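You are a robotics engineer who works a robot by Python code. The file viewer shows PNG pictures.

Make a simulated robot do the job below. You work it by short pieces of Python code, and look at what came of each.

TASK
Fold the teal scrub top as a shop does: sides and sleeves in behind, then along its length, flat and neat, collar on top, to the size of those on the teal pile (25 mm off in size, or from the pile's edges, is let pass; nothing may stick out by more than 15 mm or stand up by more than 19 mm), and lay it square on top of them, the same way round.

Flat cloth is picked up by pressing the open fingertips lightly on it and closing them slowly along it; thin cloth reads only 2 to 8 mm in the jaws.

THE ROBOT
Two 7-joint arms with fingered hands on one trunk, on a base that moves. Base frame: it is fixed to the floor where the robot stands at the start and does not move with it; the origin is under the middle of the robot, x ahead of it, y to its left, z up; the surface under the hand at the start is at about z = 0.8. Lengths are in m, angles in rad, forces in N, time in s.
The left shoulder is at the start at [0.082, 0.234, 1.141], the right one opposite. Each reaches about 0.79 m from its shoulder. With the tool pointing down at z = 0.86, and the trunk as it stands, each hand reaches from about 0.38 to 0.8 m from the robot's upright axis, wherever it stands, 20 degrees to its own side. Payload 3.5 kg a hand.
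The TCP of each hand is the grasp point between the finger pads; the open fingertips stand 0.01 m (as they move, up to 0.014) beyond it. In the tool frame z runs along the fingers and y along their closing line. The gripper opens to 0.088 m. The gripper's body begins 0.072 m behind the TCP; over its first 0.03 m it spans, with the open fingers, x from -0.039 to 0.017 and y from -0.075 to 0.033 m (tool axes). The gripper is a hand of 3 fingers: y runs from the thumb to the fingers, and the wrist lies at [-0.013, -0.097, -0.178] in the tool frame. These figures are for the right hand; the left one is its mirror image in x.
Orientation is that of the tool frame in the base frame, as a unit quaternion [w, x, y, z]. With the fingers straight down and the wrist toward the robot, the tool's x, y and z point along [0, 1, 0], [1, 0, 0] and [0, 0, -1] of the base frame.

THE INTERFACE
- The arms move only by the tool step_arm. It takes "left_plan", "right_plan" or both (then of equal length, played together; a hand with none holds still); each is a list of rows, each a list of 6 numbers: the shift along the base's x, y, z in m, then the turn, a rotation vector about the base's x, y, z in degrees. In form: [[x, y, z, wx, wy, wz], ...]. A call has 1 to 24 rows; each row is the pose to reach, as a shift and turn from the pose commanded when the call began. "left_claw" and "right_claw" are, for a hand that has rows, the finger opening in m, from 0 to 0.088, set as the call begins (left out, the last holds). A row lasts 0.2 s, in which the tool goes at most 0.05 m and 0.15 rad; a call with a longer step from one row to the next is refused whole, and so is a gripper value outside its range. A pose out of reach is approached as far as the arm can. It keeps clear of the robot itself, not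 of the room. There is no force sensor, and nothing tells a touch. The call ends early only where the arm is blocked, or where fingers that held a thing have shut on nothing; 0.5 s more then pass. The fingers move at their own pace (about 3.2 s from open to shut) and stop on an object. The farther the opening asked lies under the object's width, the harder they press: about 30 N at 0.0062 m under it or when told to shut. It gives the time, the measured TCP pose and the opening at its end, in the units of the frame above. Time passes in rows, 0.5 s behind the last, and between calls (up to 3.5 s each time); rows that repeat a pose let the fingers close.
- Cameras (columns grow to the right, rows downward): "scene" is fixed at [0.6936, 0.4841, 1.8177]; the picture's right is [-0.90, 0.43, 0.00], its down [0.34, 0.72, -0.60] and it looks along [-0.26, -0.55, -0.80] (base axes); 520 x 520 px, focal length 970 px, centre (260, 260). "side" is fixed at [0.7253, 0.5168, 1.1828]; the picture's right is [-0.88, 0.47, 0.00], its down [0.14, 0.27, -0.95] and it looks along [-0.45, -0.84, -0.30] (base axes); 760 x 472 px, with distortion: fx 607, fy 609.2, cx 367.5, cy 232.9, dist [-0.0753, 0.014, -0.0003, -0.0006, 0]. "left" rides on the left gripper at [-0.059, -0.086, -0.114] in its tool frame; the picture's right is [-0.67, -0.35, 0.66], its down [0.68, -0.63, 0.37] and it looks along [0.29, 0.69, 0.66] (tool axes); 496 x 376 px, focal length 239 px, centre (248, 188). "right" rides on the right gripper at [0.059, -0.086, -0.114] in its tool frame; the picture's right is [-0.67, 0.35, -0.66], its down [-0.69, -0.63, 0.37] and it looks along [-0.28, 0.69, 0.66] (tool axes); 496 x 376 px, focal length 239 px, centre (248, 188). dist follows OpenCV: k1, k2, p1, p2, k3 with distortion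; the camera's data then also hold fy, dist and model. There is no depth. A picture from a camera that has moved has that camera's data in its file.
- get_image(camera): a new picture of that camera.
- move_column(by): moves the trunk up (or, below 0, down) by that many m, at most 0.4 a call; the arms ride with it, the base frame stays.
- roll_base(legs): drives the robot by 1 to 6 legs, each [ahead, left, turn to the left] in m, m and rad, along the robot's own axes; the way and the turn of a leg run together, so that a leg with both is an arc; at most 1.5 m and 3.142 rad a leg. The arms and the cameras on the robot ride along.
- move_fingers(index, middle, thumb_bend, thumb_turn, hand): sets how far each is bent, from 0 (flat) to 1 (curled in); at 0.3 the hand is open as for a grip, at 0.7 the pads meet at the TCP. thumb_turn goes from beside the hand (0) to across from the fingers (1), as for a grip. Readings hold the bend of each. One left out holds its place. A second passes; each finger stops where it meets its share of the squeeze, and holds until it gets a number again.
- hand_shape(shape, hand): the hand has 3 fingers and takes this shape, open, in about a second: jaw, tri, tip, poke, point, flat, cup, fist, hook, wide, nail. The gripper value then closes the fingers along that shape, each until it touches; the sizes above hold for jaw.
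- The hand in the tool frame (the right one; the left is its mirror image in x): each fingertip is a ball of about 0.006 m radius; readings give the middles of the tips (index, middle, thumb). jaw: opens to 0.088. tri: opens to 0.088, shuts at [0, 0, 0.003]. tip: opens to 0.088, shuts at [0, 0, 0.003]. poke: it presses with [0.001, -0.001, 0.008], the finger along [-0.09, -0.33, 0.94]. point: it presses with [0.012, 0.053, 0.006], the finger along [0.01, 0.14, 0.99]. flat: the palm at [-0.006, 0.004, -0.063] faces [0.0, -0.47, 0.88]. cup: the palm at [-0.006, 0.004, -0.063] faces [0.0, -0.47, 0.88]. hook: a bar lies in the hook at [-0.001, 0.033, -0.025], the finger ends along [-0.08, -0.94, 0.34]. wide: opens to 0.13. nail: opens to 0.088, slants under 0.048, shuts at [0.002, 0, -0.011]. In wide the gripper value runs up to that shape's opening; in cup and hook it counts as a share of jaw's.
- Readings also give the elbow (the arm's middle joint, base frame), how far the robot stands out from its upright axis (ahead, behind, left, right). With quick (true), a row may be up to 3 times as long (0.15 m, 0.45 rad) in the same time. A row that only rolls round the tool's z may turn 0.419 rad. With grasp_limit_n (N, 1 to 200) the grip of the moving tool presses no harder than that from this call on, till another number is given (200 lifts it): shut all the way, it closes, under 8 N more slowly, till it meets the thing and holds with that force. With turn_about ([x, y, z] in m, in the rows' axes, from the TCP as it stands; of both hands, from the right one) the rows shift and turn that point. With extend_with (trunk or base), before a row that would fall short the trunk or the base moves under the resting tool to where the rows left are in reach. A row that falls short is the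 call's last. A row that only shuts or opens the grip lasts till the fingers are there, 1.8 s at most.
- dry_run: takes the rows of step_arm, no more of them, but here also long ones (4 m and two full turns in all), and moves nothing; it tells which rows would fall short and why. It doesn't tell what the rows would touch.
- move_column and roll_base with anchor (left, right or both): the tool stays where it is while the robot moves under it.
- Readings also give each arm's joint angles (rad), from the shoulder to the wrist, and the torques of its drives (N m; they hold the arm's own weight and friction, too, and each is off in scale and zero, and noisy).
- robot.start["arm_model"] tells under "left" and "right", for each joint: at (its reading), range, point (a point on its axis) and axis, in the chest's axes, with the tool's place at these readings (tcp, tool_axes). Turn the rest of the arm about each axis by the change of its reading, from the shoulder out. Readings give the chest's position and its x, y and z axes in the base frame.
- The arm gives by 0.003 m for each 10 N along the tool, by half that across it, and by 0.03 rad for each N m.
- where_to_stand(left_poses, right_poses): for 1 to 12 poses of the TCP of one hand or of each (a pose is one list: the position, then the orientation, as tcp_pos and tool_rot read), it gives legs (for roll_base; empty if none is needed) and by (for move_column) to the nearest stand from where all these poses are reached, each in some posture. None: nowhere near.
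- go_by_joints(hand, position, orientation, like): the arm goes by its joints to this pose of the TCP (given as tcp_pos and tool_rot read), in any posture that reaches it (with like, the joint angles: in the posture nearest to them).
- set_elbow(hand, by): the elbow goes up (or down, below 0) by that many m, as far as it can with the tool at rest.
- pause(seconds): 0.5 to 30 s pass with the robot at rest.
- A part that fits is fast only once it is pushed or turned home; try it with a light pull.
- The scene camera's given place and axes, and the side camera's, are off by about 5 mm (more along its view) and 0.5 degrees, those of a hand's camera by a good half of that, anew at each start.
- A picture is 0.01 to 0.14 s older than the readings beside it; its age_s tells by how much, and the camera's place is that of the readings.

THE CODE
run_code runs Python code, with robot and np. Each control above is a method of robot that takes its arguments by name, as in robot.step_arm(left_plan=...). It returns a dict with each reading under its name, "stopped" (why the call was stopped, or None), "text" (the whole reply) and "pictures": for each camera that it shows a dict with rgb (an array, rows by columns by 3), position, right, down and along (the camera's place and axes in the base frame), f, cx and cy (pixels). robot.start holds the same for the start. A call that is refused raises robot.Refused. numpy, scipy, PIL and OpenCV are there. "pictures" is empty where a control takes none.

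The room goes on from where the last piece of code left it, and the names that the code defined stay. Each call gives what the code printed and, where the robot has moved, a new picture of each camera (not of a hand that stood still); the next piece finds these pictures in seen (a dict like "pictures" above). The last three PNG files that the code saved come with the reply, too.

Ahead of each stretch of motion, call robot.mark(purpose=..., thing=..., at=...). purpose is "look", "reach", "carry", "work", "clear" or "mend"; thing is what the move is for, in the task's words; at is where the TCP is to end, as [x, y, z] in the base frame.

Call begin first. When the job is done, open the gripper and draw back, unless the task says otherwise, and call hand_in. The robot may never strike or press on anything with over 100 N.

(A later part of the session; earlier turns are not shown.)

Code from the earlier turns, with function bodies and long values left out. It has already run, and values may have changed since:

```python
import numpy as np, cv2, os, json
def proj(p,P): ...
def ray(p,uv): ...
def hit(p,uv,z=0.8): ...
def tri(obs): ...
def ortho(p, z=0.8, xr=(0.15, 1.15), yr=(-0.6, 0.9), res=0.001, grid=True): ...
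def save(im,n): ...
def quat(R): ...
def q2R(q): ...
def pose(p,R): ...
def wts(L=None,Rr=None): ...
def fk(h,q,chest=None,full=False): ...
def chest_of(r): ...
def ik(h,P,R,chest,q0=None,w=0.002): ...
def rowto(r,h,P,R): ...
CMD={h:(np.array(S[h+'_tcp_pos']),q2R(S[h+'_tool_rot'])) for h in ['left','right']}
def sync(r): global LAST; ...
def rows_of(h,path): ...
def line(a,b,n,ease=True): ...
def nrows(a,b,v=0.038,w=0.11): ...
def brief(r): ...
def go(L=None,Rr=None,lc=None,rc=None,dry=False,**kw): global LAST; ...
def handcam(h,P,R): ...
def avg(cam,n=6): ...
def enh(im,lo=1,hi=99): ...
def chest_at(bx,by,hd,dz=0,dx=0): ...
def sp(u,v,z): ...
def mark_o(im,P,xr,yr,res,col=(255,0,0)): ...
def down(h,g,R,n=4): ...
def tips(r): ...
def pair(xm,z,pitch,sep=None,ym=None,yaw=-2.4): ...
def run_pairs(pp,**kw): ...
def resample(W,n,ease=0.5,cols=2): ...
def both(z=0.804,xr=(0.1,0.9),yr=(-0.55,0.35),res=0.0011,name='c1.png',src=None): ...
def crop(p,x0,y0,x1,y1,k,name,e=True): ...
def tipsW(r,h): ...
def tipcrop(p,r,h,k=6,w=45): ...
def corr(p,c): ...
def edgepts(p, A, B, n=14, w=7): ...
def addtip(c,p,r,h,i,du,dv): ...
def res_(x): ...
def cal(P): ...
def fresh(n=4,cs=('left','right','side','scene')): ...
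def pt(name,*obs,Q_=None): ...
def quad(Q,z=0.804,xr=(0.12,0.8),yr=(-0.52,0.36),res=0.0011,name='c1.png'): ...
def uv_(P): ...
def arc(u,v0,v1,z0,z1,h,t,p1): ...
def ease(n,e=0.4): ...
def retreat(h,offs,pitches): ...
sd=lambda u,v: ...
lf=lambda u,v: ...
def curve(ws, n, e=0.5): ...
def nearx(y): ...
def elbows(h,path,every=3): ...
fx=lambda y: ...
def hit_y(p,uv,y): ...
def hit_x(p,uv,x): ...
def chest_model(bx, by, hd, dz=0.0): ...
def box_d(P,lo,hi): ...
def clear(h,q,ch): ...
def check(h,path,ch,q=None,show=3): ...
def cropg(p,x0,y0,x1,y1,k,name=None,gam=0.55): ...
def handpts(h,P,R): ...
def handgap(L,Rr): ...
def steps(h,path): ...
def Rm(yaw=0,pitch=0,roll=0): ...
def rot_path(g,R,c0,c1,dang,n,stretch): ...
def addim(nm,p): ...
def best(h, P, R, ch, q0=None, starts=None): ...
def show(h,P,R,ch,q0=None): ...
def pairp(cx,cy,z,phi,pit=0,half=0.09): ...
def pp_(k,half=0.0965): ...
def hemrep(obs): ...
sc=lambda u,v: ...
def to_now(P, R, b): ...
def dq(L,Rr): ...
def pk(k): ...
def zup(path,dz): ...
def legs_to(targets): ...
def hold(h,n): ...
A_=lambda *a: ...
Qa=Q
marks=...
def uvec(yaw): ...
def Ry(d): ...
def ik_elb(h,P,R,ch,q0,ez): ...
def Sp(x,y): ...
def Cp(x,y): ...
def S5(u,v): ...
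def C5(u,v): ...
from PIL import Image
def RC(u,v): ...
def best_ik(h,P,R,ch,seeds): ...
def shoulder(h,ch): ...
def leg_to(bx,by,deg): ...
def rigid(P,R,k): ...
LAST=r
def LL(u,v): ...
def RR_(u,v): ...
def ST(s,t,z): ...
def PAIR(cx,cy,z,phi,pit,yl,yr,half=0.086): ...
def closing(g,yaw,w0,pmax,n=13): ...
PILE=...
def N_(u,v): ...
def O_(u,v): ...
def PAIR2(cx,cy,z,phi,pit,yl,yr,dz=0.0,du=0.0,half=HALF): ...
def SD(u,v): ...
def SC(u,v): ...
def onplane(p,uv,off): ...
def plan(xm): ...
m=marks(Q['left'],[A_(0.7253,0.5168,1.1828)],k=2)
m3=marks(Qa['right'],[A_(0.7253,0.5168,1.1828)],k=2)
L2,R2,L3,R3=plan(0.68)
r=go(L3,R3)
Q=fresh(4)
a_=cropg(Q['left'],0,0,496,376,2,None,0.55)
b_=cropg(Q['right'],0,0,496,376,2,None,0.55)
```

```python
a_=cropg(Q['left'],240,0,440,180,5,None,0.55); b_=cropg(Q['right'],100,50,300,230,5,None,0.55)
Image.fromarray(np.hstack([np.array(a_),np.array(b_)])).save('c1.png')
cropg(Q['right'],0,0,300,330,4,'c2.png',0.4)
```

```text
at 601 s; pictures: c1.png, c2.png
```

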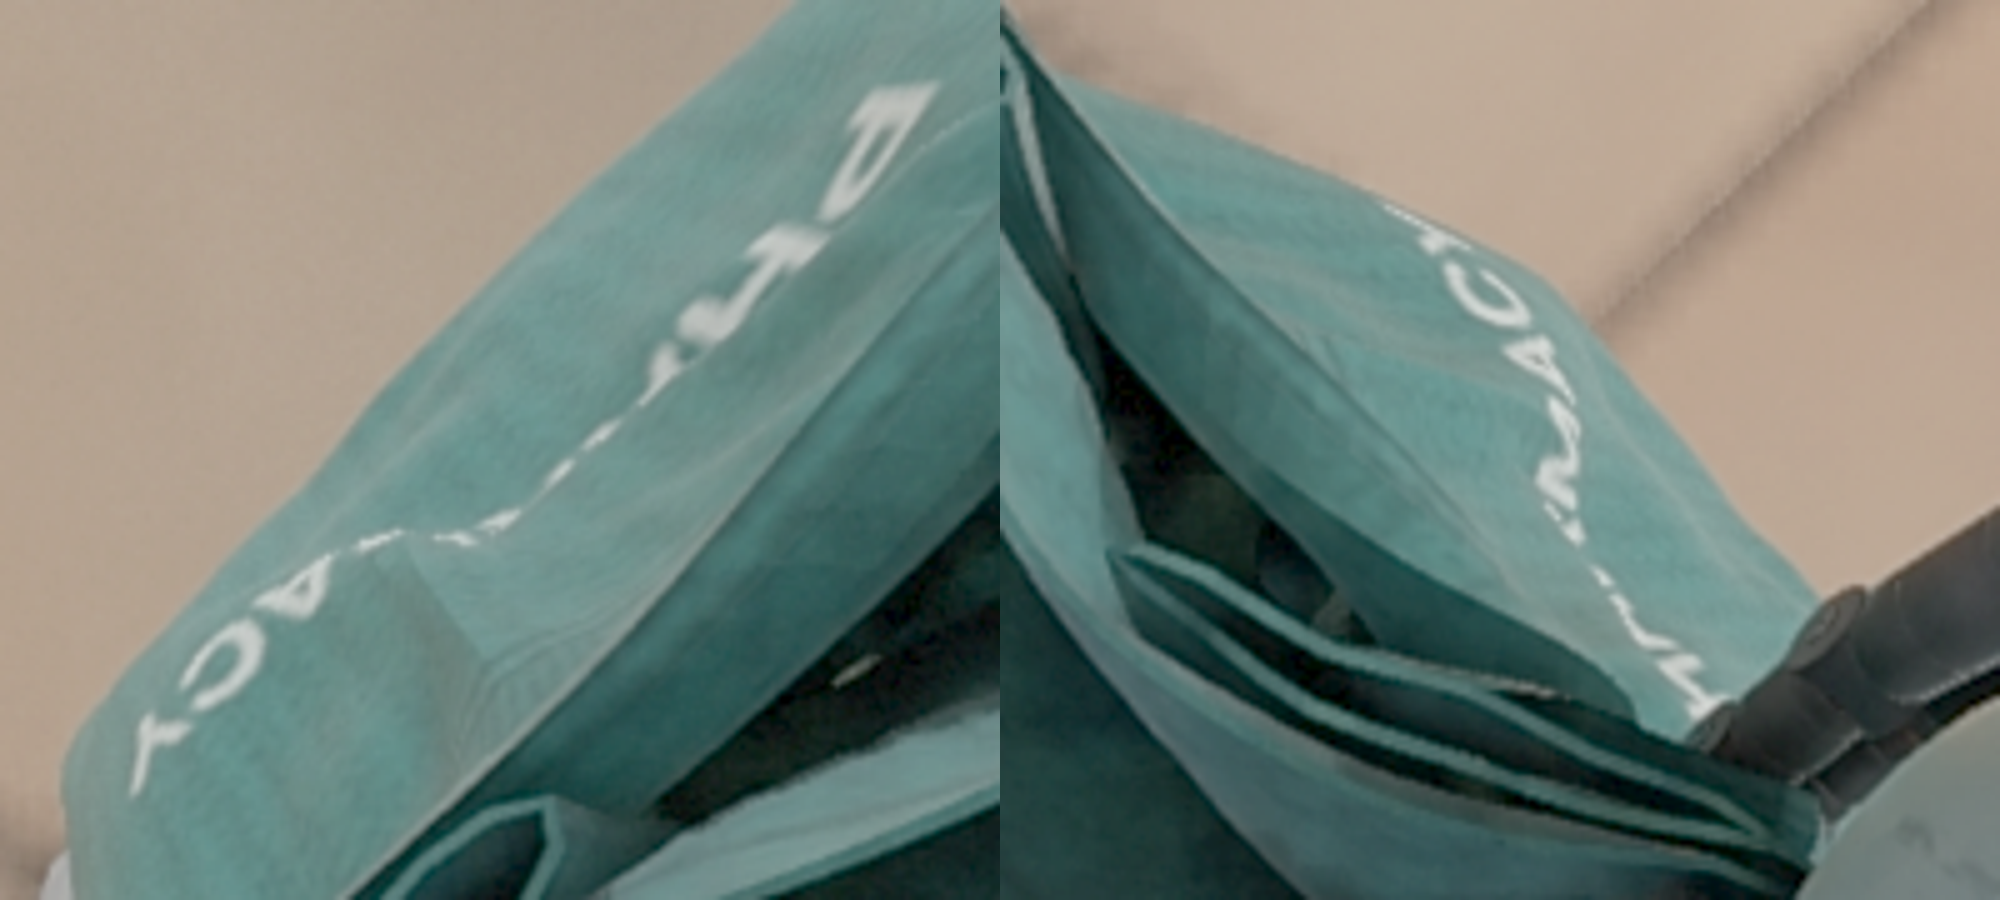

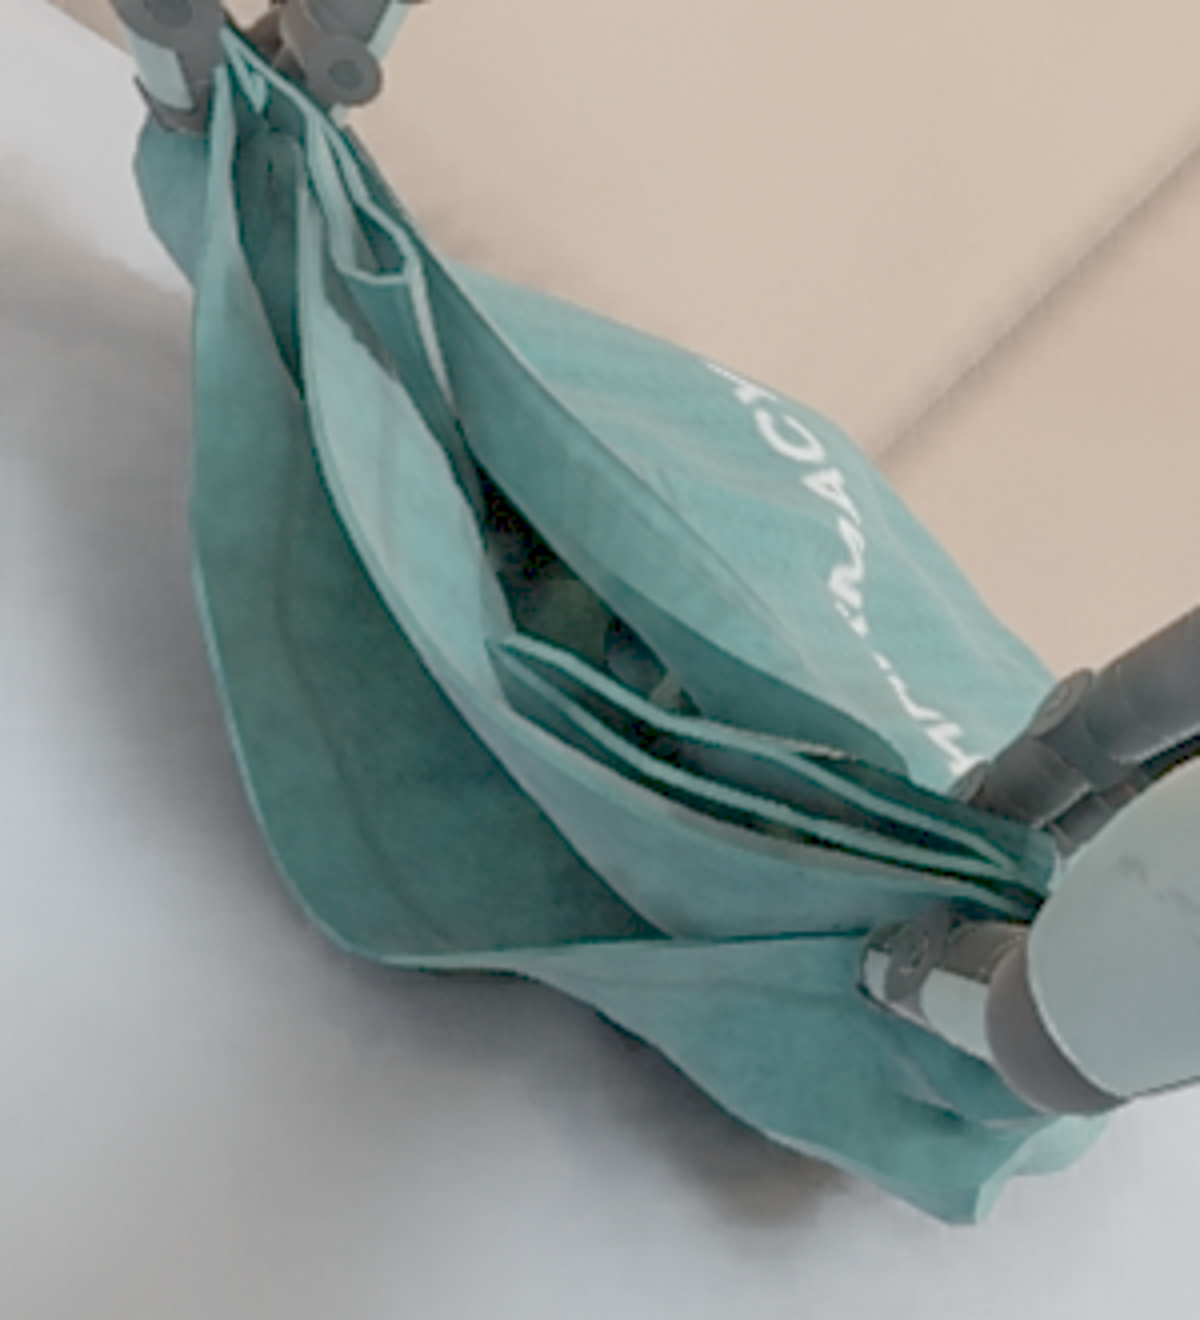

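```python
def LL(u,v): return ('left',(240+u/5,v/5))
def RR_(u,v): return ('right',(100+(u-1000)/5,50+v/5))
pt('A apex',LL(308,615),RR_(1503,355))
pt('A hole',LL(308,595),RR_(1527,357))
pt('C centre',LL(222,678),RR_(1487,293))
pt('Y arm',LL(182,738),RR_(1422,250))
pt('H',LL(715,325),RR_(1670,672))
pt('flap tip L',LL(552,798),('right',(410/4,275/4)))
```

```text
A apex [0.5585 0.5197 0.8773] [0.0009 0.0009]
A hole [0.562  0.5174 0.88  ] [0.0002 0.0002]
C centre [0.5681 0.5402 0.8803] [0.0006 0.0006]
Y arm [0.5576 0.5524 0.8779] [0.0008 0.0008]
H [0.5645 0.4412 0.8617] [0.0012 0.0012]
flap tip L [0.4297 0.5087 0.8738] [0.0009 0.0009]
at 601 s; pictures: none, as the robot has not moved
```

```python
eL=(A_(0.427,0.579,0.838),Rm(5,30)); eR=(A_(0.448,0.383,0.838),Rm(28,30))
L4=curve([CMD['left'],(A_(0.434,0.577,0.856),Rm(5.5,31)),eL],5,0.5); R4_=curve([CMD['right'],(A_(0.453,0.384,0.855),Rm(29,31)),eR],5,0.5)
L5=[(eL[0]+A_(-0.0033*k,-0.001*k,0),Rm(5,30-2.5*k)) for k in range(1,8)]
R5=[(eR[0]+A_(-0.0033*k,0.0005*k,0),Rm(28,30-2.5*k)) for k in range(1,8)]
L6=[(L5[-1][0]+A_(-0.011*k,-0.002*k,-0.0011*k),Rm(5,12.5-2.5*k)) for k in range(1,7)]
R6=[(R5[-1][0]+A_(-0.011*k,0.002*k,-0.0011*k),Rm(28,12.5-2.5*k)) for k in range(1,7)]
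ok=dq(L4+L5+L6,R4_+R5+R6); print(ok)
check('left',L4+L5+L6,chest_of(LAST),show=4); check('right',R4_+R5+R6,chest_of(LAST),show=4); handgap((L4+L5+L6)[::3],(R4_+R5+R6)[::3])
```

```text
every row is in reach
   left [0.44 0.58 0.87] err 0.0 0.0 elb [0.04 0.59 1.15] clr [0.06 0.06 0.13 0.16] q [ 1.5  1.5 -1.9  1.7 -0.5 -0.5  2.6]
   left [0.43 0.58 0.84] err 0.0 0.0 elb [0.04 0.59 1.14] clr [0.05 0.04 0.13 0.16] q [ 1.4  1.5 -1.9  1.7 -0.7 -0.5  2.7]
   left [0.41 0.57 0.84] err 0.0 0.0 elb [0.05 0.59 1.17] clr [0.06 0.06 0.13 0.15] q [ 1.7  1.5 -2.1  1.7 -0.4 -0.3  2.5]
   left [0.39 0.57 0.84] err 0.0 0.0 elb [0.07 0.57 1.21] clr [0.07 0.07 0.14 0.14] q [ 2.   1.4 -2.5  1.8 -0.2 -0.2  2.3]
   left [0.35 0.56 0.83] err 0.0 0.0 elb [0.06 0.57 1.22] clr [0.07 0.08 0.15 0.15] q [ 2.1  1.4 -2.5  1.8  0.8 -0.2  1.3]
   left [0.34 0.56 0.83] err 0.0 0.0 elb [0.05 0.57 1.22] clr [0.07 0.08 0.15 0.15] q [ 2.1  1.5 -2.5  1.9  1.1 -0.2  1.1]
left worst clear (cab,tab,wall,body) [0.05 0.04 0.13 0.14] maxerr 0.0001
   right [0.46 0.39 0.86] err 0.0 0.0 elb [0.34 0.   1.  ] clr [0.25 0.06 0.41 0.04] q [ 1.4  0.1 -1.3  1.3  0.4 -1.4  1.9]
   right [0.45 0.38 0.84] err 0.0 0.0 elb [0.32 0.01 0.98] clr [0.24 0.04 0.41 0.04] q [ 1.4  0.  -1.3  1.2  0.4 -1.5  2. ]
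   right [0.43 0.38 0.84] err 0.0 0.0 elb [0.32 0.02 0.99] clr [0.24 0.06 0.4  0.03] q [ 1.4 -0.  -1.2  1.2  0.6 -1.5  1.8]
   right [0.41 0.39 0.84] err 0.0 0.0 elb [0.31 0.03 1.  ] clr [0.24 0.07 0.38 0.03] q [ 1.4 -0.1 -1.1  1.1  0.8 -1.6  1.7]
   right [0.37 0.4  0.83] err 0.0 0.0 elb [0.3  0.05 1.  ] clr [0.23 0.08 0.36 0.02] q [ 1.4 -0.2 -1.1  1.1  0.9 -1.7  1.7]
   right [0.36 0.4  0.83] err 0.0 0.0 elb [0.29 0.06 1.  ] clr [0.22 0.08 0.36 0.01] q [ 1.4 -0.2 -1.1  1.   1.  -1.7  1.7]
right worst clear (cab,tab,wall,body) [0.22 0.04 0.36 0.01] maxerr 0.0
hand gap [0.083 0.085 0.08  0.072 0.061 0.043]
at 601 s; pictures: scene, side
```

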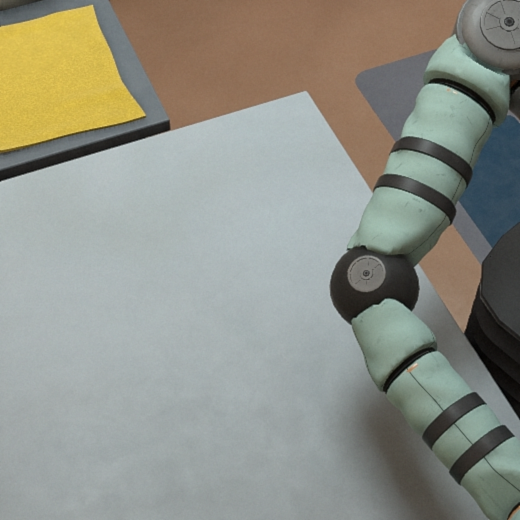

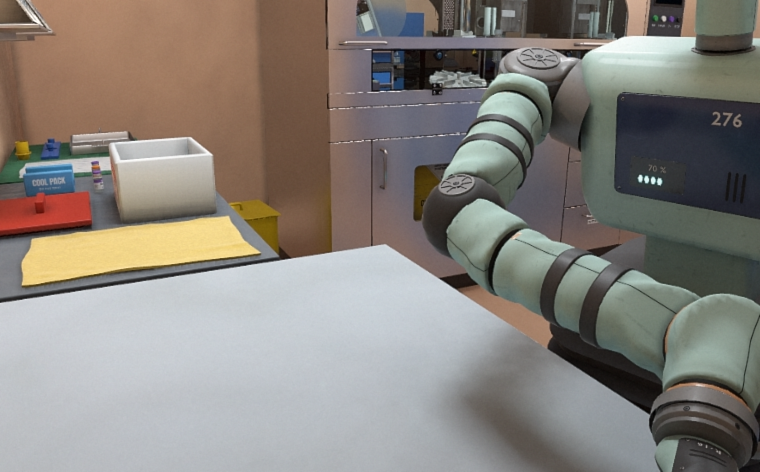

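```python
L5=[(eL[0]+A_(-0.0033*k,-0.001*k,0),Rm(5,30-2.0*k)) for k in range(1,8)]
r=go(L4,R4_)
assert r['stopped'] is None
robot.mark(purpose='clear',thing='collar end of the folded scrub top',at=[0.404,0.572,0.838])
r=go(L5,R5,lc=0.036,rc=0.038); tips(r)
Q=fresh(4)
a_=cropg(Q['left'],170,0,496,376,3,None,0.5); b_=cropg(Q['right'],0,0,326,376,3,None,0.5)
Image.fromarray(np.hstack([np.array(a_),np.array(b_)])).save('c1.png')
```

```text
stopped: None t 603.2
  left [0.4268 0.5809 0.8386] w 0.0 q [ 1.39  1.48 -1.84  1.72 -0.66 -0.49  2.69] elb [0.036, 0.593, 1.138] tq [7.87, 4.79, 4.33, -1.6, 0.08, -0.3, 0.0]
  right [0.4477 0.3844 0.8387] w 0.0055 q [ 1.37  0.01 -1.31  1.22  0.37 -1.49  1.97] elb [0.324, 0.006, 0.986] tq [11.64, 0.64, 5.31, 1.78, -0.33, -0.24, -0.02]
  base [-0.044, 0.0475, 0.278] chest [-0.0176, 0.0575, 1.1101] [0.944, 0.2707, -0.1888] [-0.189, 0.266] [0.62, 0.24, 0.58, 0.31]
stopped: None t 605.4
  left [0.4028 0.5741 0.8382] w 0.0356 q [ 1.76  1.48 -2.21  1.77 -0.24 -0.3   2.33] elb [0.049, 0.583, 1.183] tq [8.64, 2.07, 4.53, -1.59, 0.04, -0.12, 0.06]
  right [0.4242 0.388  0.8383] w 0.0275 q [ 1.45 -0.04 -1.21  1.14  0.77 -1.54  1.79] elb [0.321, 0.025, 1.009] tq [12.6, 0.86, 5.63, 2.05, -0.44, -0.07, -0.05]
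  base [-0.044, 0.0475, 0.278] chest [-0.0178, 0.0576, 1.1101] [0.944, 0.2707, -0.1887] [-0.189, 0.266] [0.62, 0.24, 0.56, 0.31]
left [[-0.005, 0.0247, 0.0027], [0.009, 0.025, 0.0032], [-0.0001, -0.0242, 0.0032]] [0.53, 0.54, 0.54, 1.0] [ 0.03 -0.35  0.16] [-0.0011  0.0021  0.0002]
right [[0.005, 0.0196, 0.003], [-0.0091, 0.0205, 0.0025], [0.0003, -0.016, 0.0018]] [0.58, 0.57, 0.59, 1.0] [-0.28  0.04 -0.03] [-0.0007  0.0015  0.0003]
at 613 s; pictures: scene, right, left, side, c1.png
```

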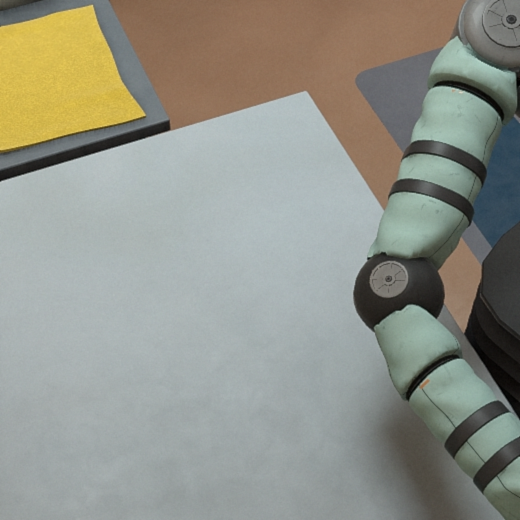

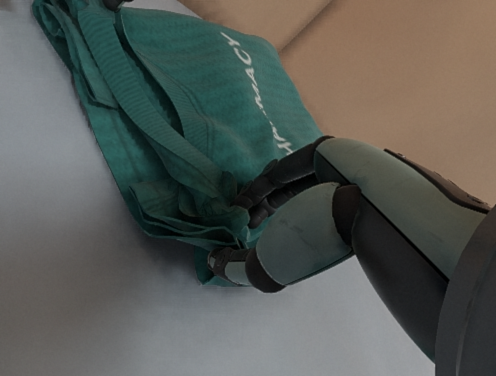

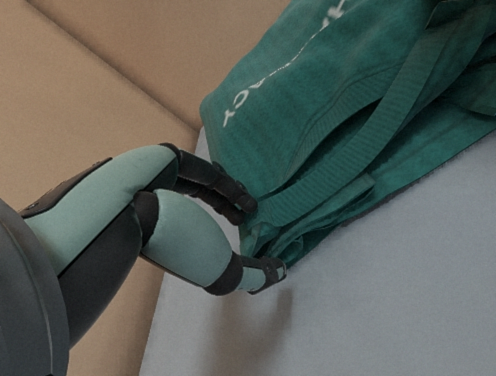

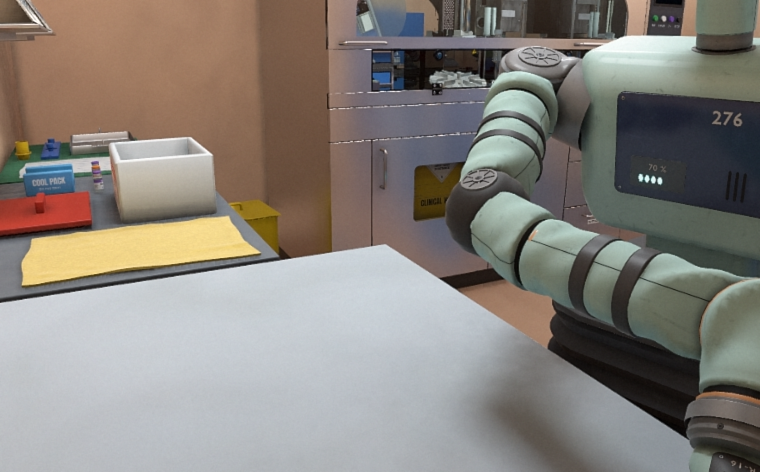

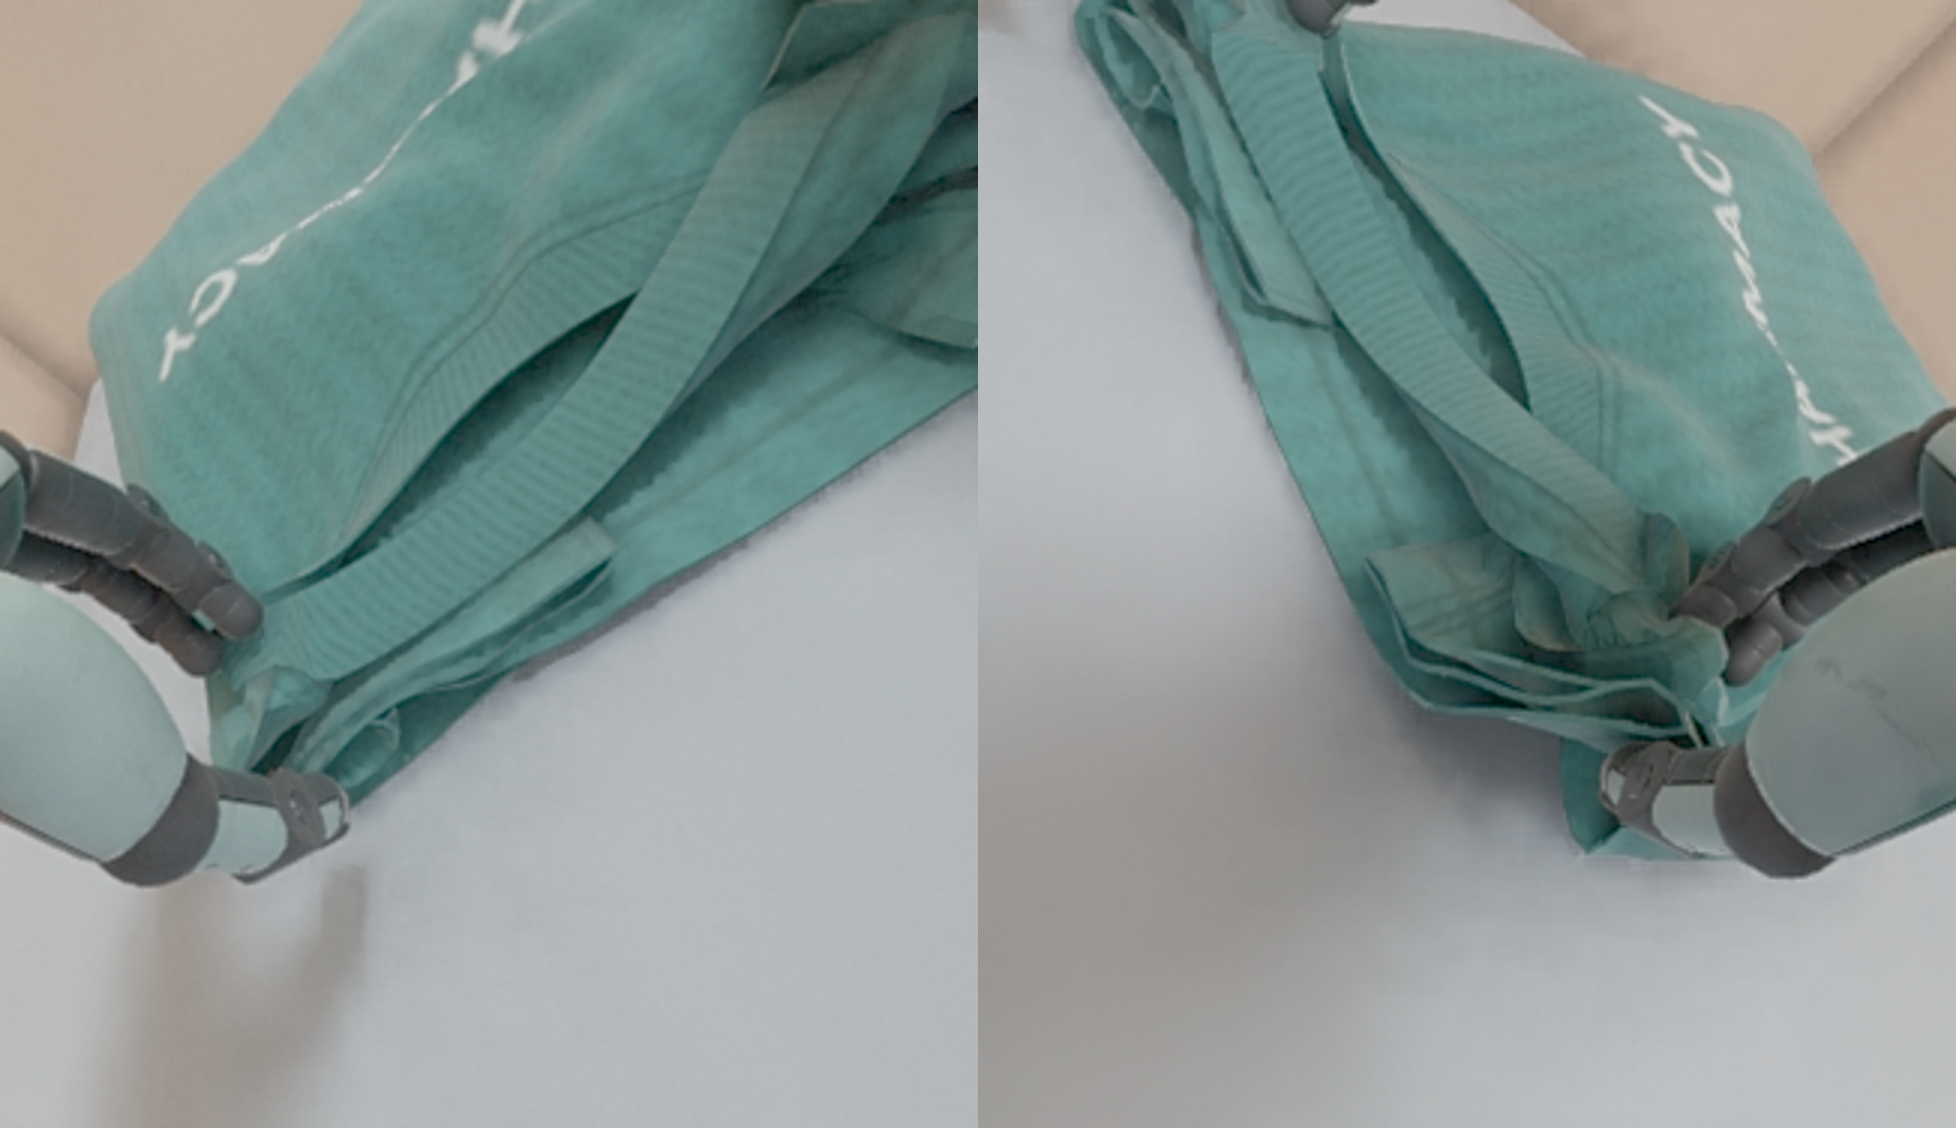

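```python
Q=fresh(4)
save(cropg(Q['left'],0,0,496,376,2,None,0.7),'c1.png')
save(cropg(Q['right'],0,0,496,376,2,None,0.7),'c2.png')
save(cropg(Q['side'],0,0,760,472,1,None,0.7),'c3.png')
brief(LAST); print(PILE)
print(np.round(L6[-1][0],3),np.round(R6[-1][0],3),len(L6),len(R6))
```

```text
stopped: None t 605.4
  left [0.4028 0.5741 0.8382] w 0.0356 q [ 1.76  1.48 -2.21  1.77 -0.24 -0.3   2.33] elb [0.049, 0.583, 1.183] tq [8.64, 2.07, 4.53, -1.59, 0.04, -0.12, 0.06]
  right [0.4242 0.388  0.8383] w 0.0275 q [ 1.45 -0.04 -1.21  1.14  0.77 -1.54  1.79] elb [0.321, 0.025, 1.009] tq [12.6, 0.86, 5.63, 2.05, -0.44, -0.07, -0.05]
  base [-0.044, 0.0475, 0.278] chest [-0.0178, 0.0576, 1.1101] [0.944, 0.2707, -0.1887] [-0.189, 0.266] [0.62, 0.24, 0.56, 0.31]
[array([0.517, 0.55 , 0.833]), array([0.513, 0.406, 0.833]), array([0.557, 0.619, 0.833]), array([0.549, 0.345, 0.833]), array([0.875, 0.61 , 0.833]), array([0.863, 0.341, 0.833])]
[0.338 0.56  0.831] [0.359 0.398 0.831] 6 6
at 613 s; pictures: c1.png, c2.png, c3.png
```

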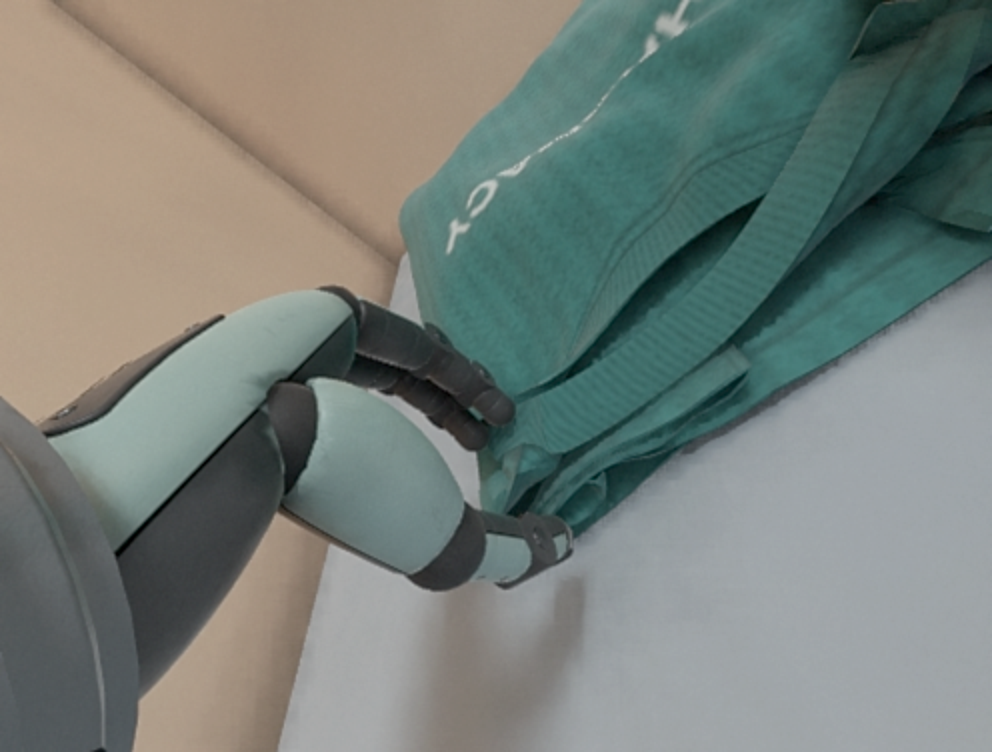

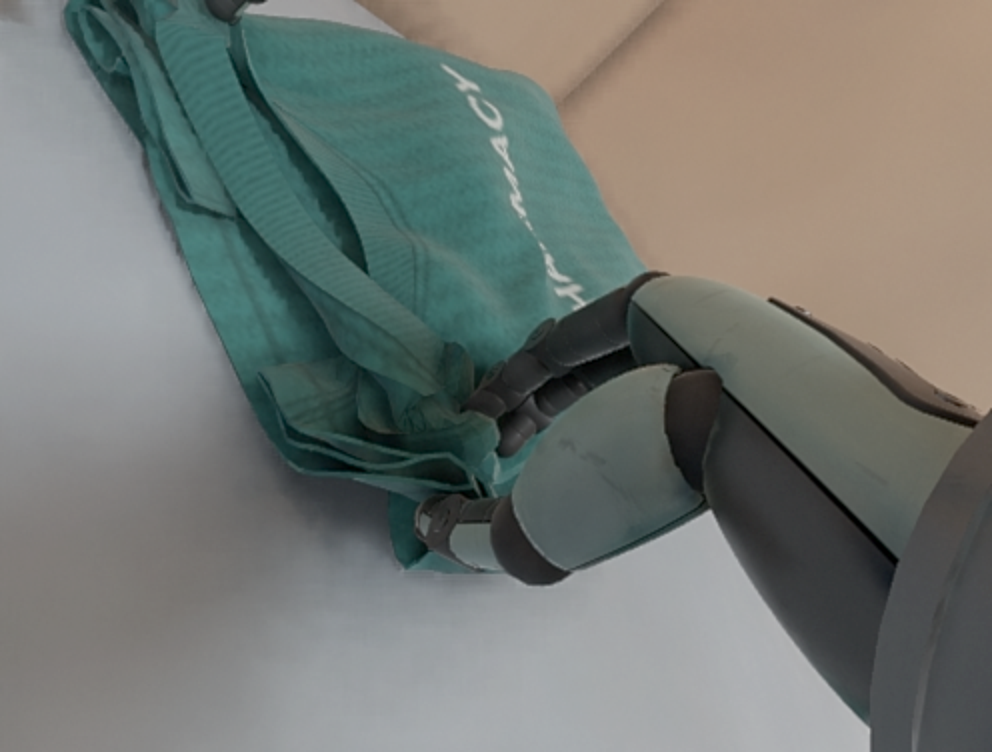

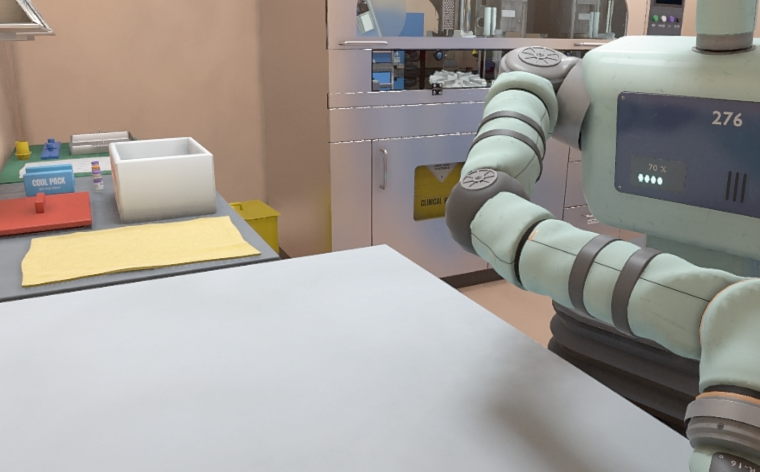

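```python
L6=curve([CMD['left'],(A_(0.375,0.566,0.8335),Rm(5,13)),(A_(0.338,0.560,0.832),Rm(5,11))],7,0.4)
R6=curve([CMD['right'],(A_(0.395,0.392,0.833),Rm(26,10)),(A_(0.355,0.398,0.831),Rm(24,8))],7,0.4)
ch=chest_of(LAST)
check('left',L6,ch,show=2);check('right',R6,ch,show=2);print(dq(L6,R6));handgap(L6,R6)
tips(LAST)
quad(Q,0.825,(0.28,0.78),(0.28,0.70),0.001,'c1.png') if False else None
save(np.hstack([ortho(Q['left'],0.83,(0.3,0.65),(0.3,0.68),0.0006),ortho(Q['right'],0.83,(0.3,0.65),(0.3,0.68),0.0006)]),'c1.png')
```

```text
left [0.4  0.57 0.84] err 0.0 0.0 elb [0.05 0.58 1.18] clr [0.07 0.06 0.14 0.15] q [ 1.8  1.5 -2.2  1.8 -0.2 -0.3  2.3]
   left [0.38 0.57 0.83] err 0.0 0.0 elb [0.04 0.59 1.19] clr [0.07 0.06 0.13 0.15] q [ 1.8  1.5 -2.3  1.8 -0.2 -0.3  2.3]
   left [0.35 0.56 0.83] err 0.0 0.0 elb [0.03 0.59 1.2 ] clr [0.07 0.07 0.13 0.16] q [ 1.9  1.5 -2.4  1.9 -0.1 -0.3  2.2]
   left [0.34 0.56 0.83] err 0.0 0.0 elb [0.02 0.59 1.2 ] clr [0.07 0.07 0.13 0.16] q [ 1.9  1.6 -2.4  1.9 -0.1 -0.3  2.2]
left worst clear (cab,tab,wall,body) [0.07 0.06 0.13 0.15] maxerr 0.0
   right [0.42 0.39 0.84] err 0.0 0.0 elb [0.32 0.03 1.01] clr [0.24 0.07 0.38 0.03] q [ 1.4 -0.  -1.2  1.1  0.8 -1.6  1.8]
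   right [0.4  0.39 0.83] err 0.0 0.0 elb [0.31 0.04 1.  ] clr [0.22 0.07 0.38 0.02] q [ 1.4 -0.1 -1.2  1.1  0.8 -1.6  1.9]
   right [0.37 0.4  0.83] err 0.0 0.0 elb [0.3  0.05 1.  ] clr [0.2  0.07 0.37 0.02] q [ 1.4 -0.1 -1.2  1.1  0.8 -1.7  1.9]
   right [0.36 0.4  0.83] err 0.0 0.0 elb [0.29 0.05 1.  ] clr [0.19 0.07 0.37 0.01] q [ 1.4 -0.2 -1.2  1.1  0.8 -1.8  2. ]
right worst clear (cab,tab,wall,body) [0.19 0.07 0.37 0.01] maxerr 0.0
every row is in reach
hand gap [0.062 0.056 0.049 0.044 0.039 0.034 0.031]
left [[-0.005, 0.0247, 0.0027], [0.009, 0.025, 0.0032], [-0.0001, -0.0242, 0.0032]] [0.53, 0.54, 0.54, 1.0] [ 0.03 -0.35  0.16] [-0.0011  0.0021  0.0002]
right [[0.005, 0.0196, 0.003], [-0.0091, 0.0205, 0.0025], [0.0003, -0.016, 0.0018]] [0.58, 0.57, 0.59, 1.0] [-0.28  0.04 -0.03] [-0.0007  0.0015  0.0003]
at 613 s; pictures: scene, side, c1.png
```

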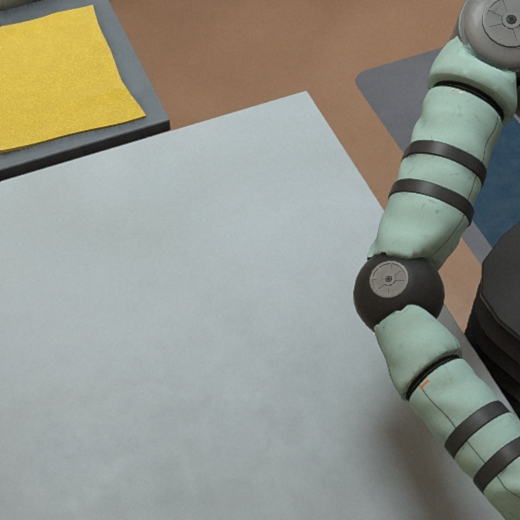

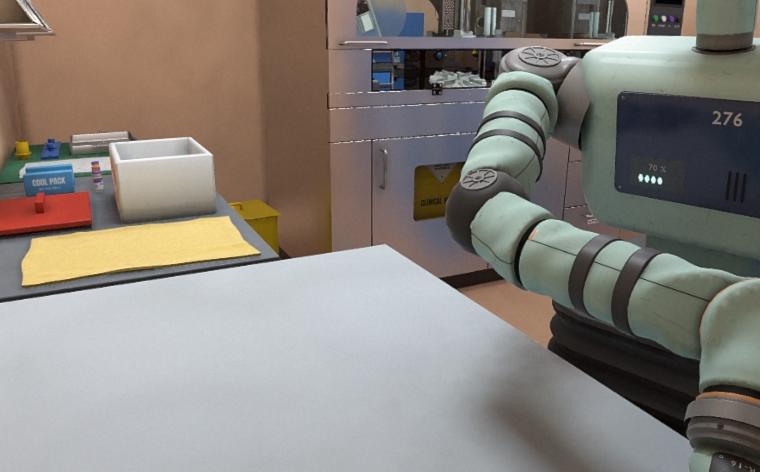

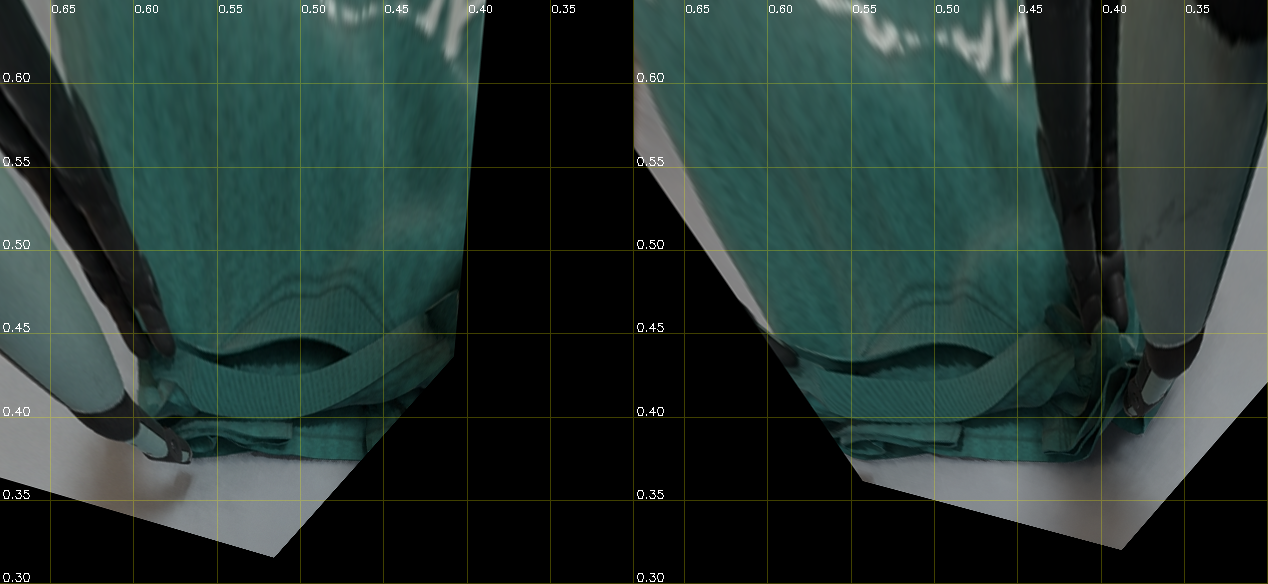

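```python
robot.mark(purpose="work",thing="collar of the teal scrub top",at=[0.338,0.56,0.832])
r=go(L6,R6); tips(r)
Q=fresh(4,('left','right'))
save(cropg(Q['left'],0,0,496,376,2,None,0.7),'c1.png')
save(cropg(Q['right'],0,0,496,376,2,None,0.7),'c2.png')
save(np.hstack([ortho(Q['left'],0.825,(0.28,0.63),(0.3,0.68),0.0006),ortho(Q['right'],0.825,(0.28,0.63),(0.3,0.68),0.0006)]),'c3.png')
```

```text
stopped: None t 614.6
  left [0.3375 0.562  0.8318] w 0.0356 q [ 1.84  1.64 -2.32  1.96  0.01 -0.32  2.02] elb [0.004, 0.588, 1.194] tq [6.95, 1.09, 4.41, -1.15, 0.03, -0.05, 0.02]
  right [0.355  0.3997 0.8317] w 0.0381 q [ 1.62 -0.13 -1.4   1.14  1.06 -1.68  2.1 ] elb [0.305, 0.059, 1.042] tq [11.06, 1.85, 6.01, 0.95, -0.36, -0.27, -0.06]
  base [-0.044, 0.0475, 0.278] chest [-0.0178, 0.0581, 1.109] [0.9438, 0.2705, -0.1899] [-0.189, 0.266] [0.56, 0.24, 0.58, 0.32]
left [[-0.005, 0.0247, 0.0027], [0.009, 0.025, 0.0032], [-0.0001, -0.0242, 0.0032]] [0.53, 0.54, 0.54, 1.0] [-0.25 -0.14  0.19] [-0.0005  0.002  -0.0002]
right [[0.0055, 0.024, 0.003], [-0.0088, 0.0245, 0.0031], [-0.0003, -0.0261, 0.0023]] [0.53, 0.53, 0.52, 1.0] [-0.23 -0.26 -0.13] [0.     0.0017 0.0007]
at 615 s; pictures: scene, right, left, side, c1.png, c2.png, c3.png
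```

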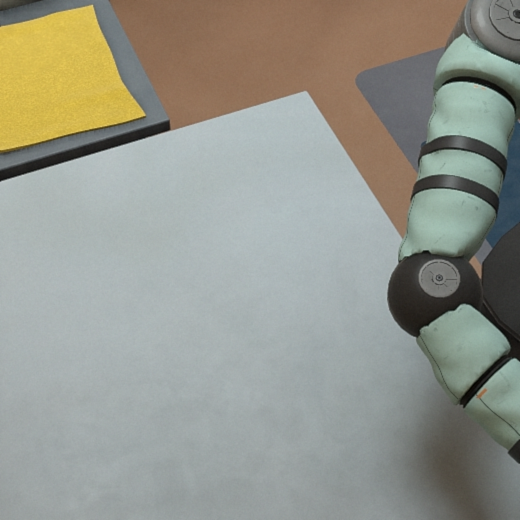

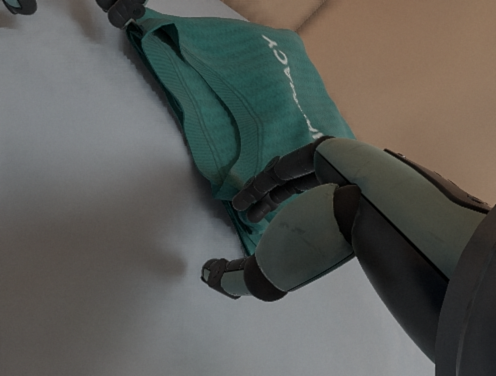

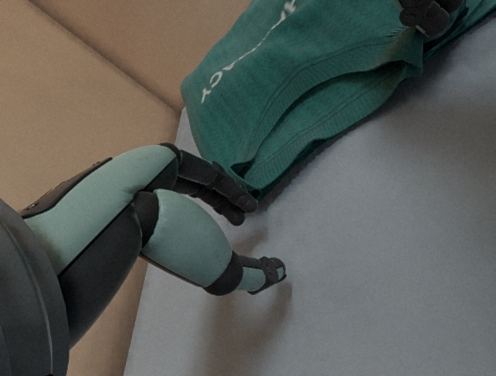

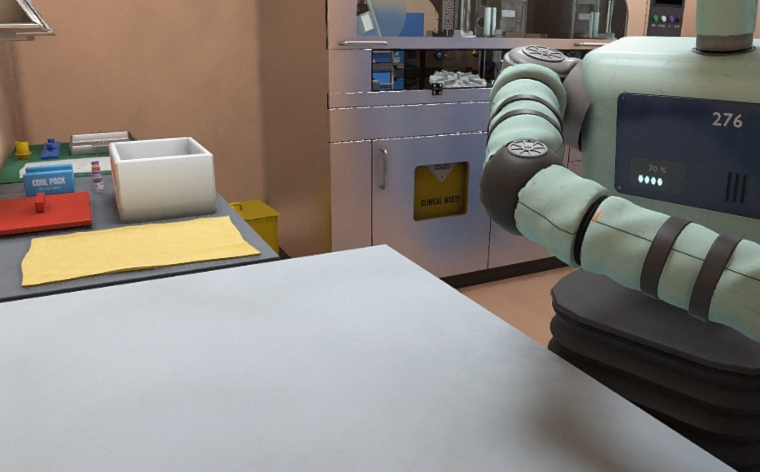

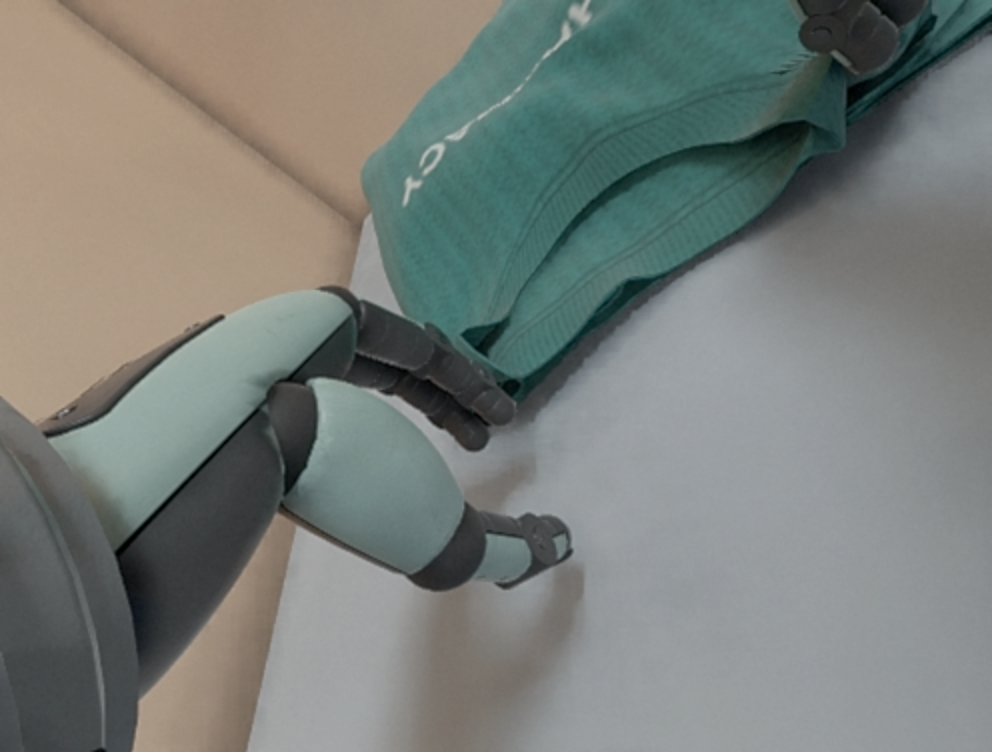

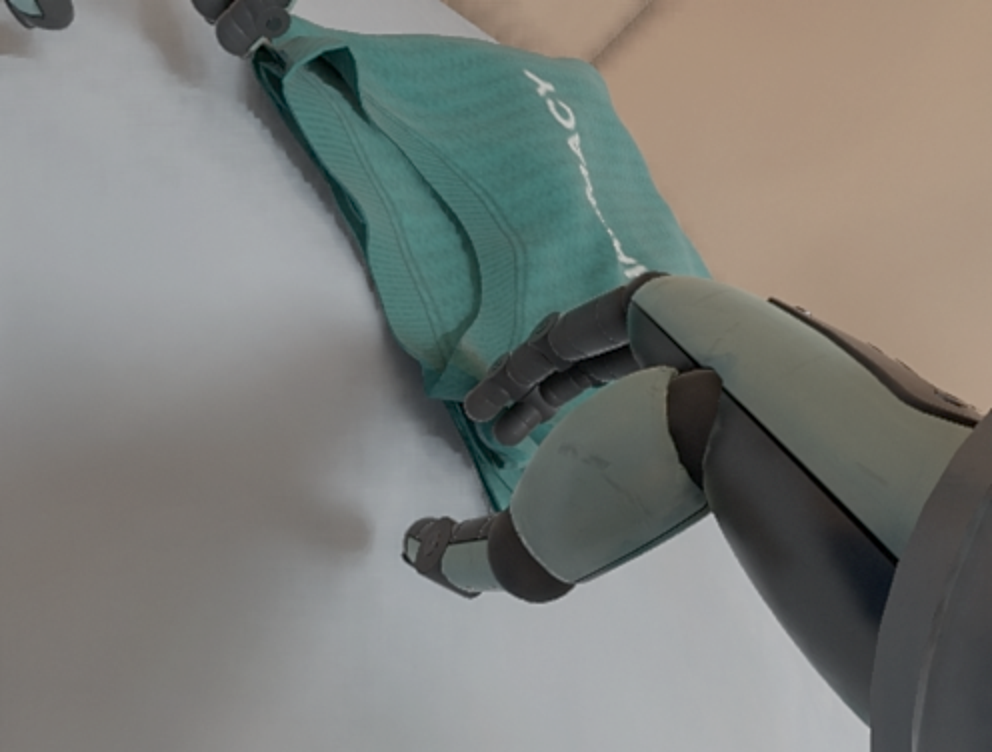

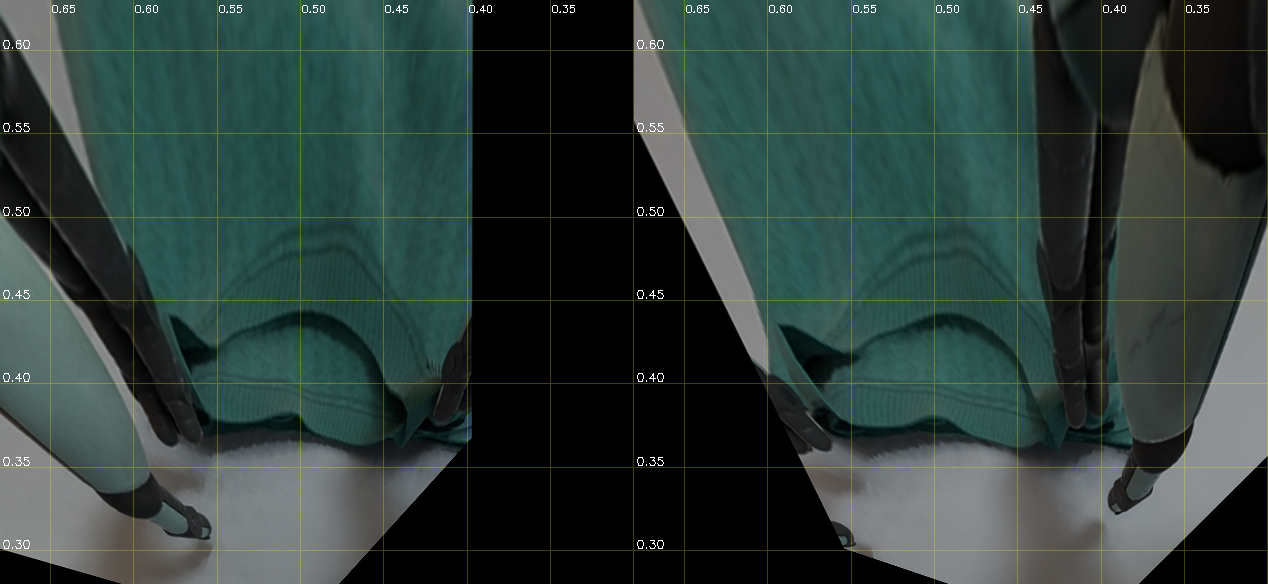

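```python
from matplotlib.path import Path as MPath
```

```text
Traceback (most recent call last):
  File "code248", line 1, in <module>
    from matplotlib.path import Path as MPath
ModuleNotFoundError: No module named 'matplotlib'
at 615 s; pictures: none, as the robot has not moved
```

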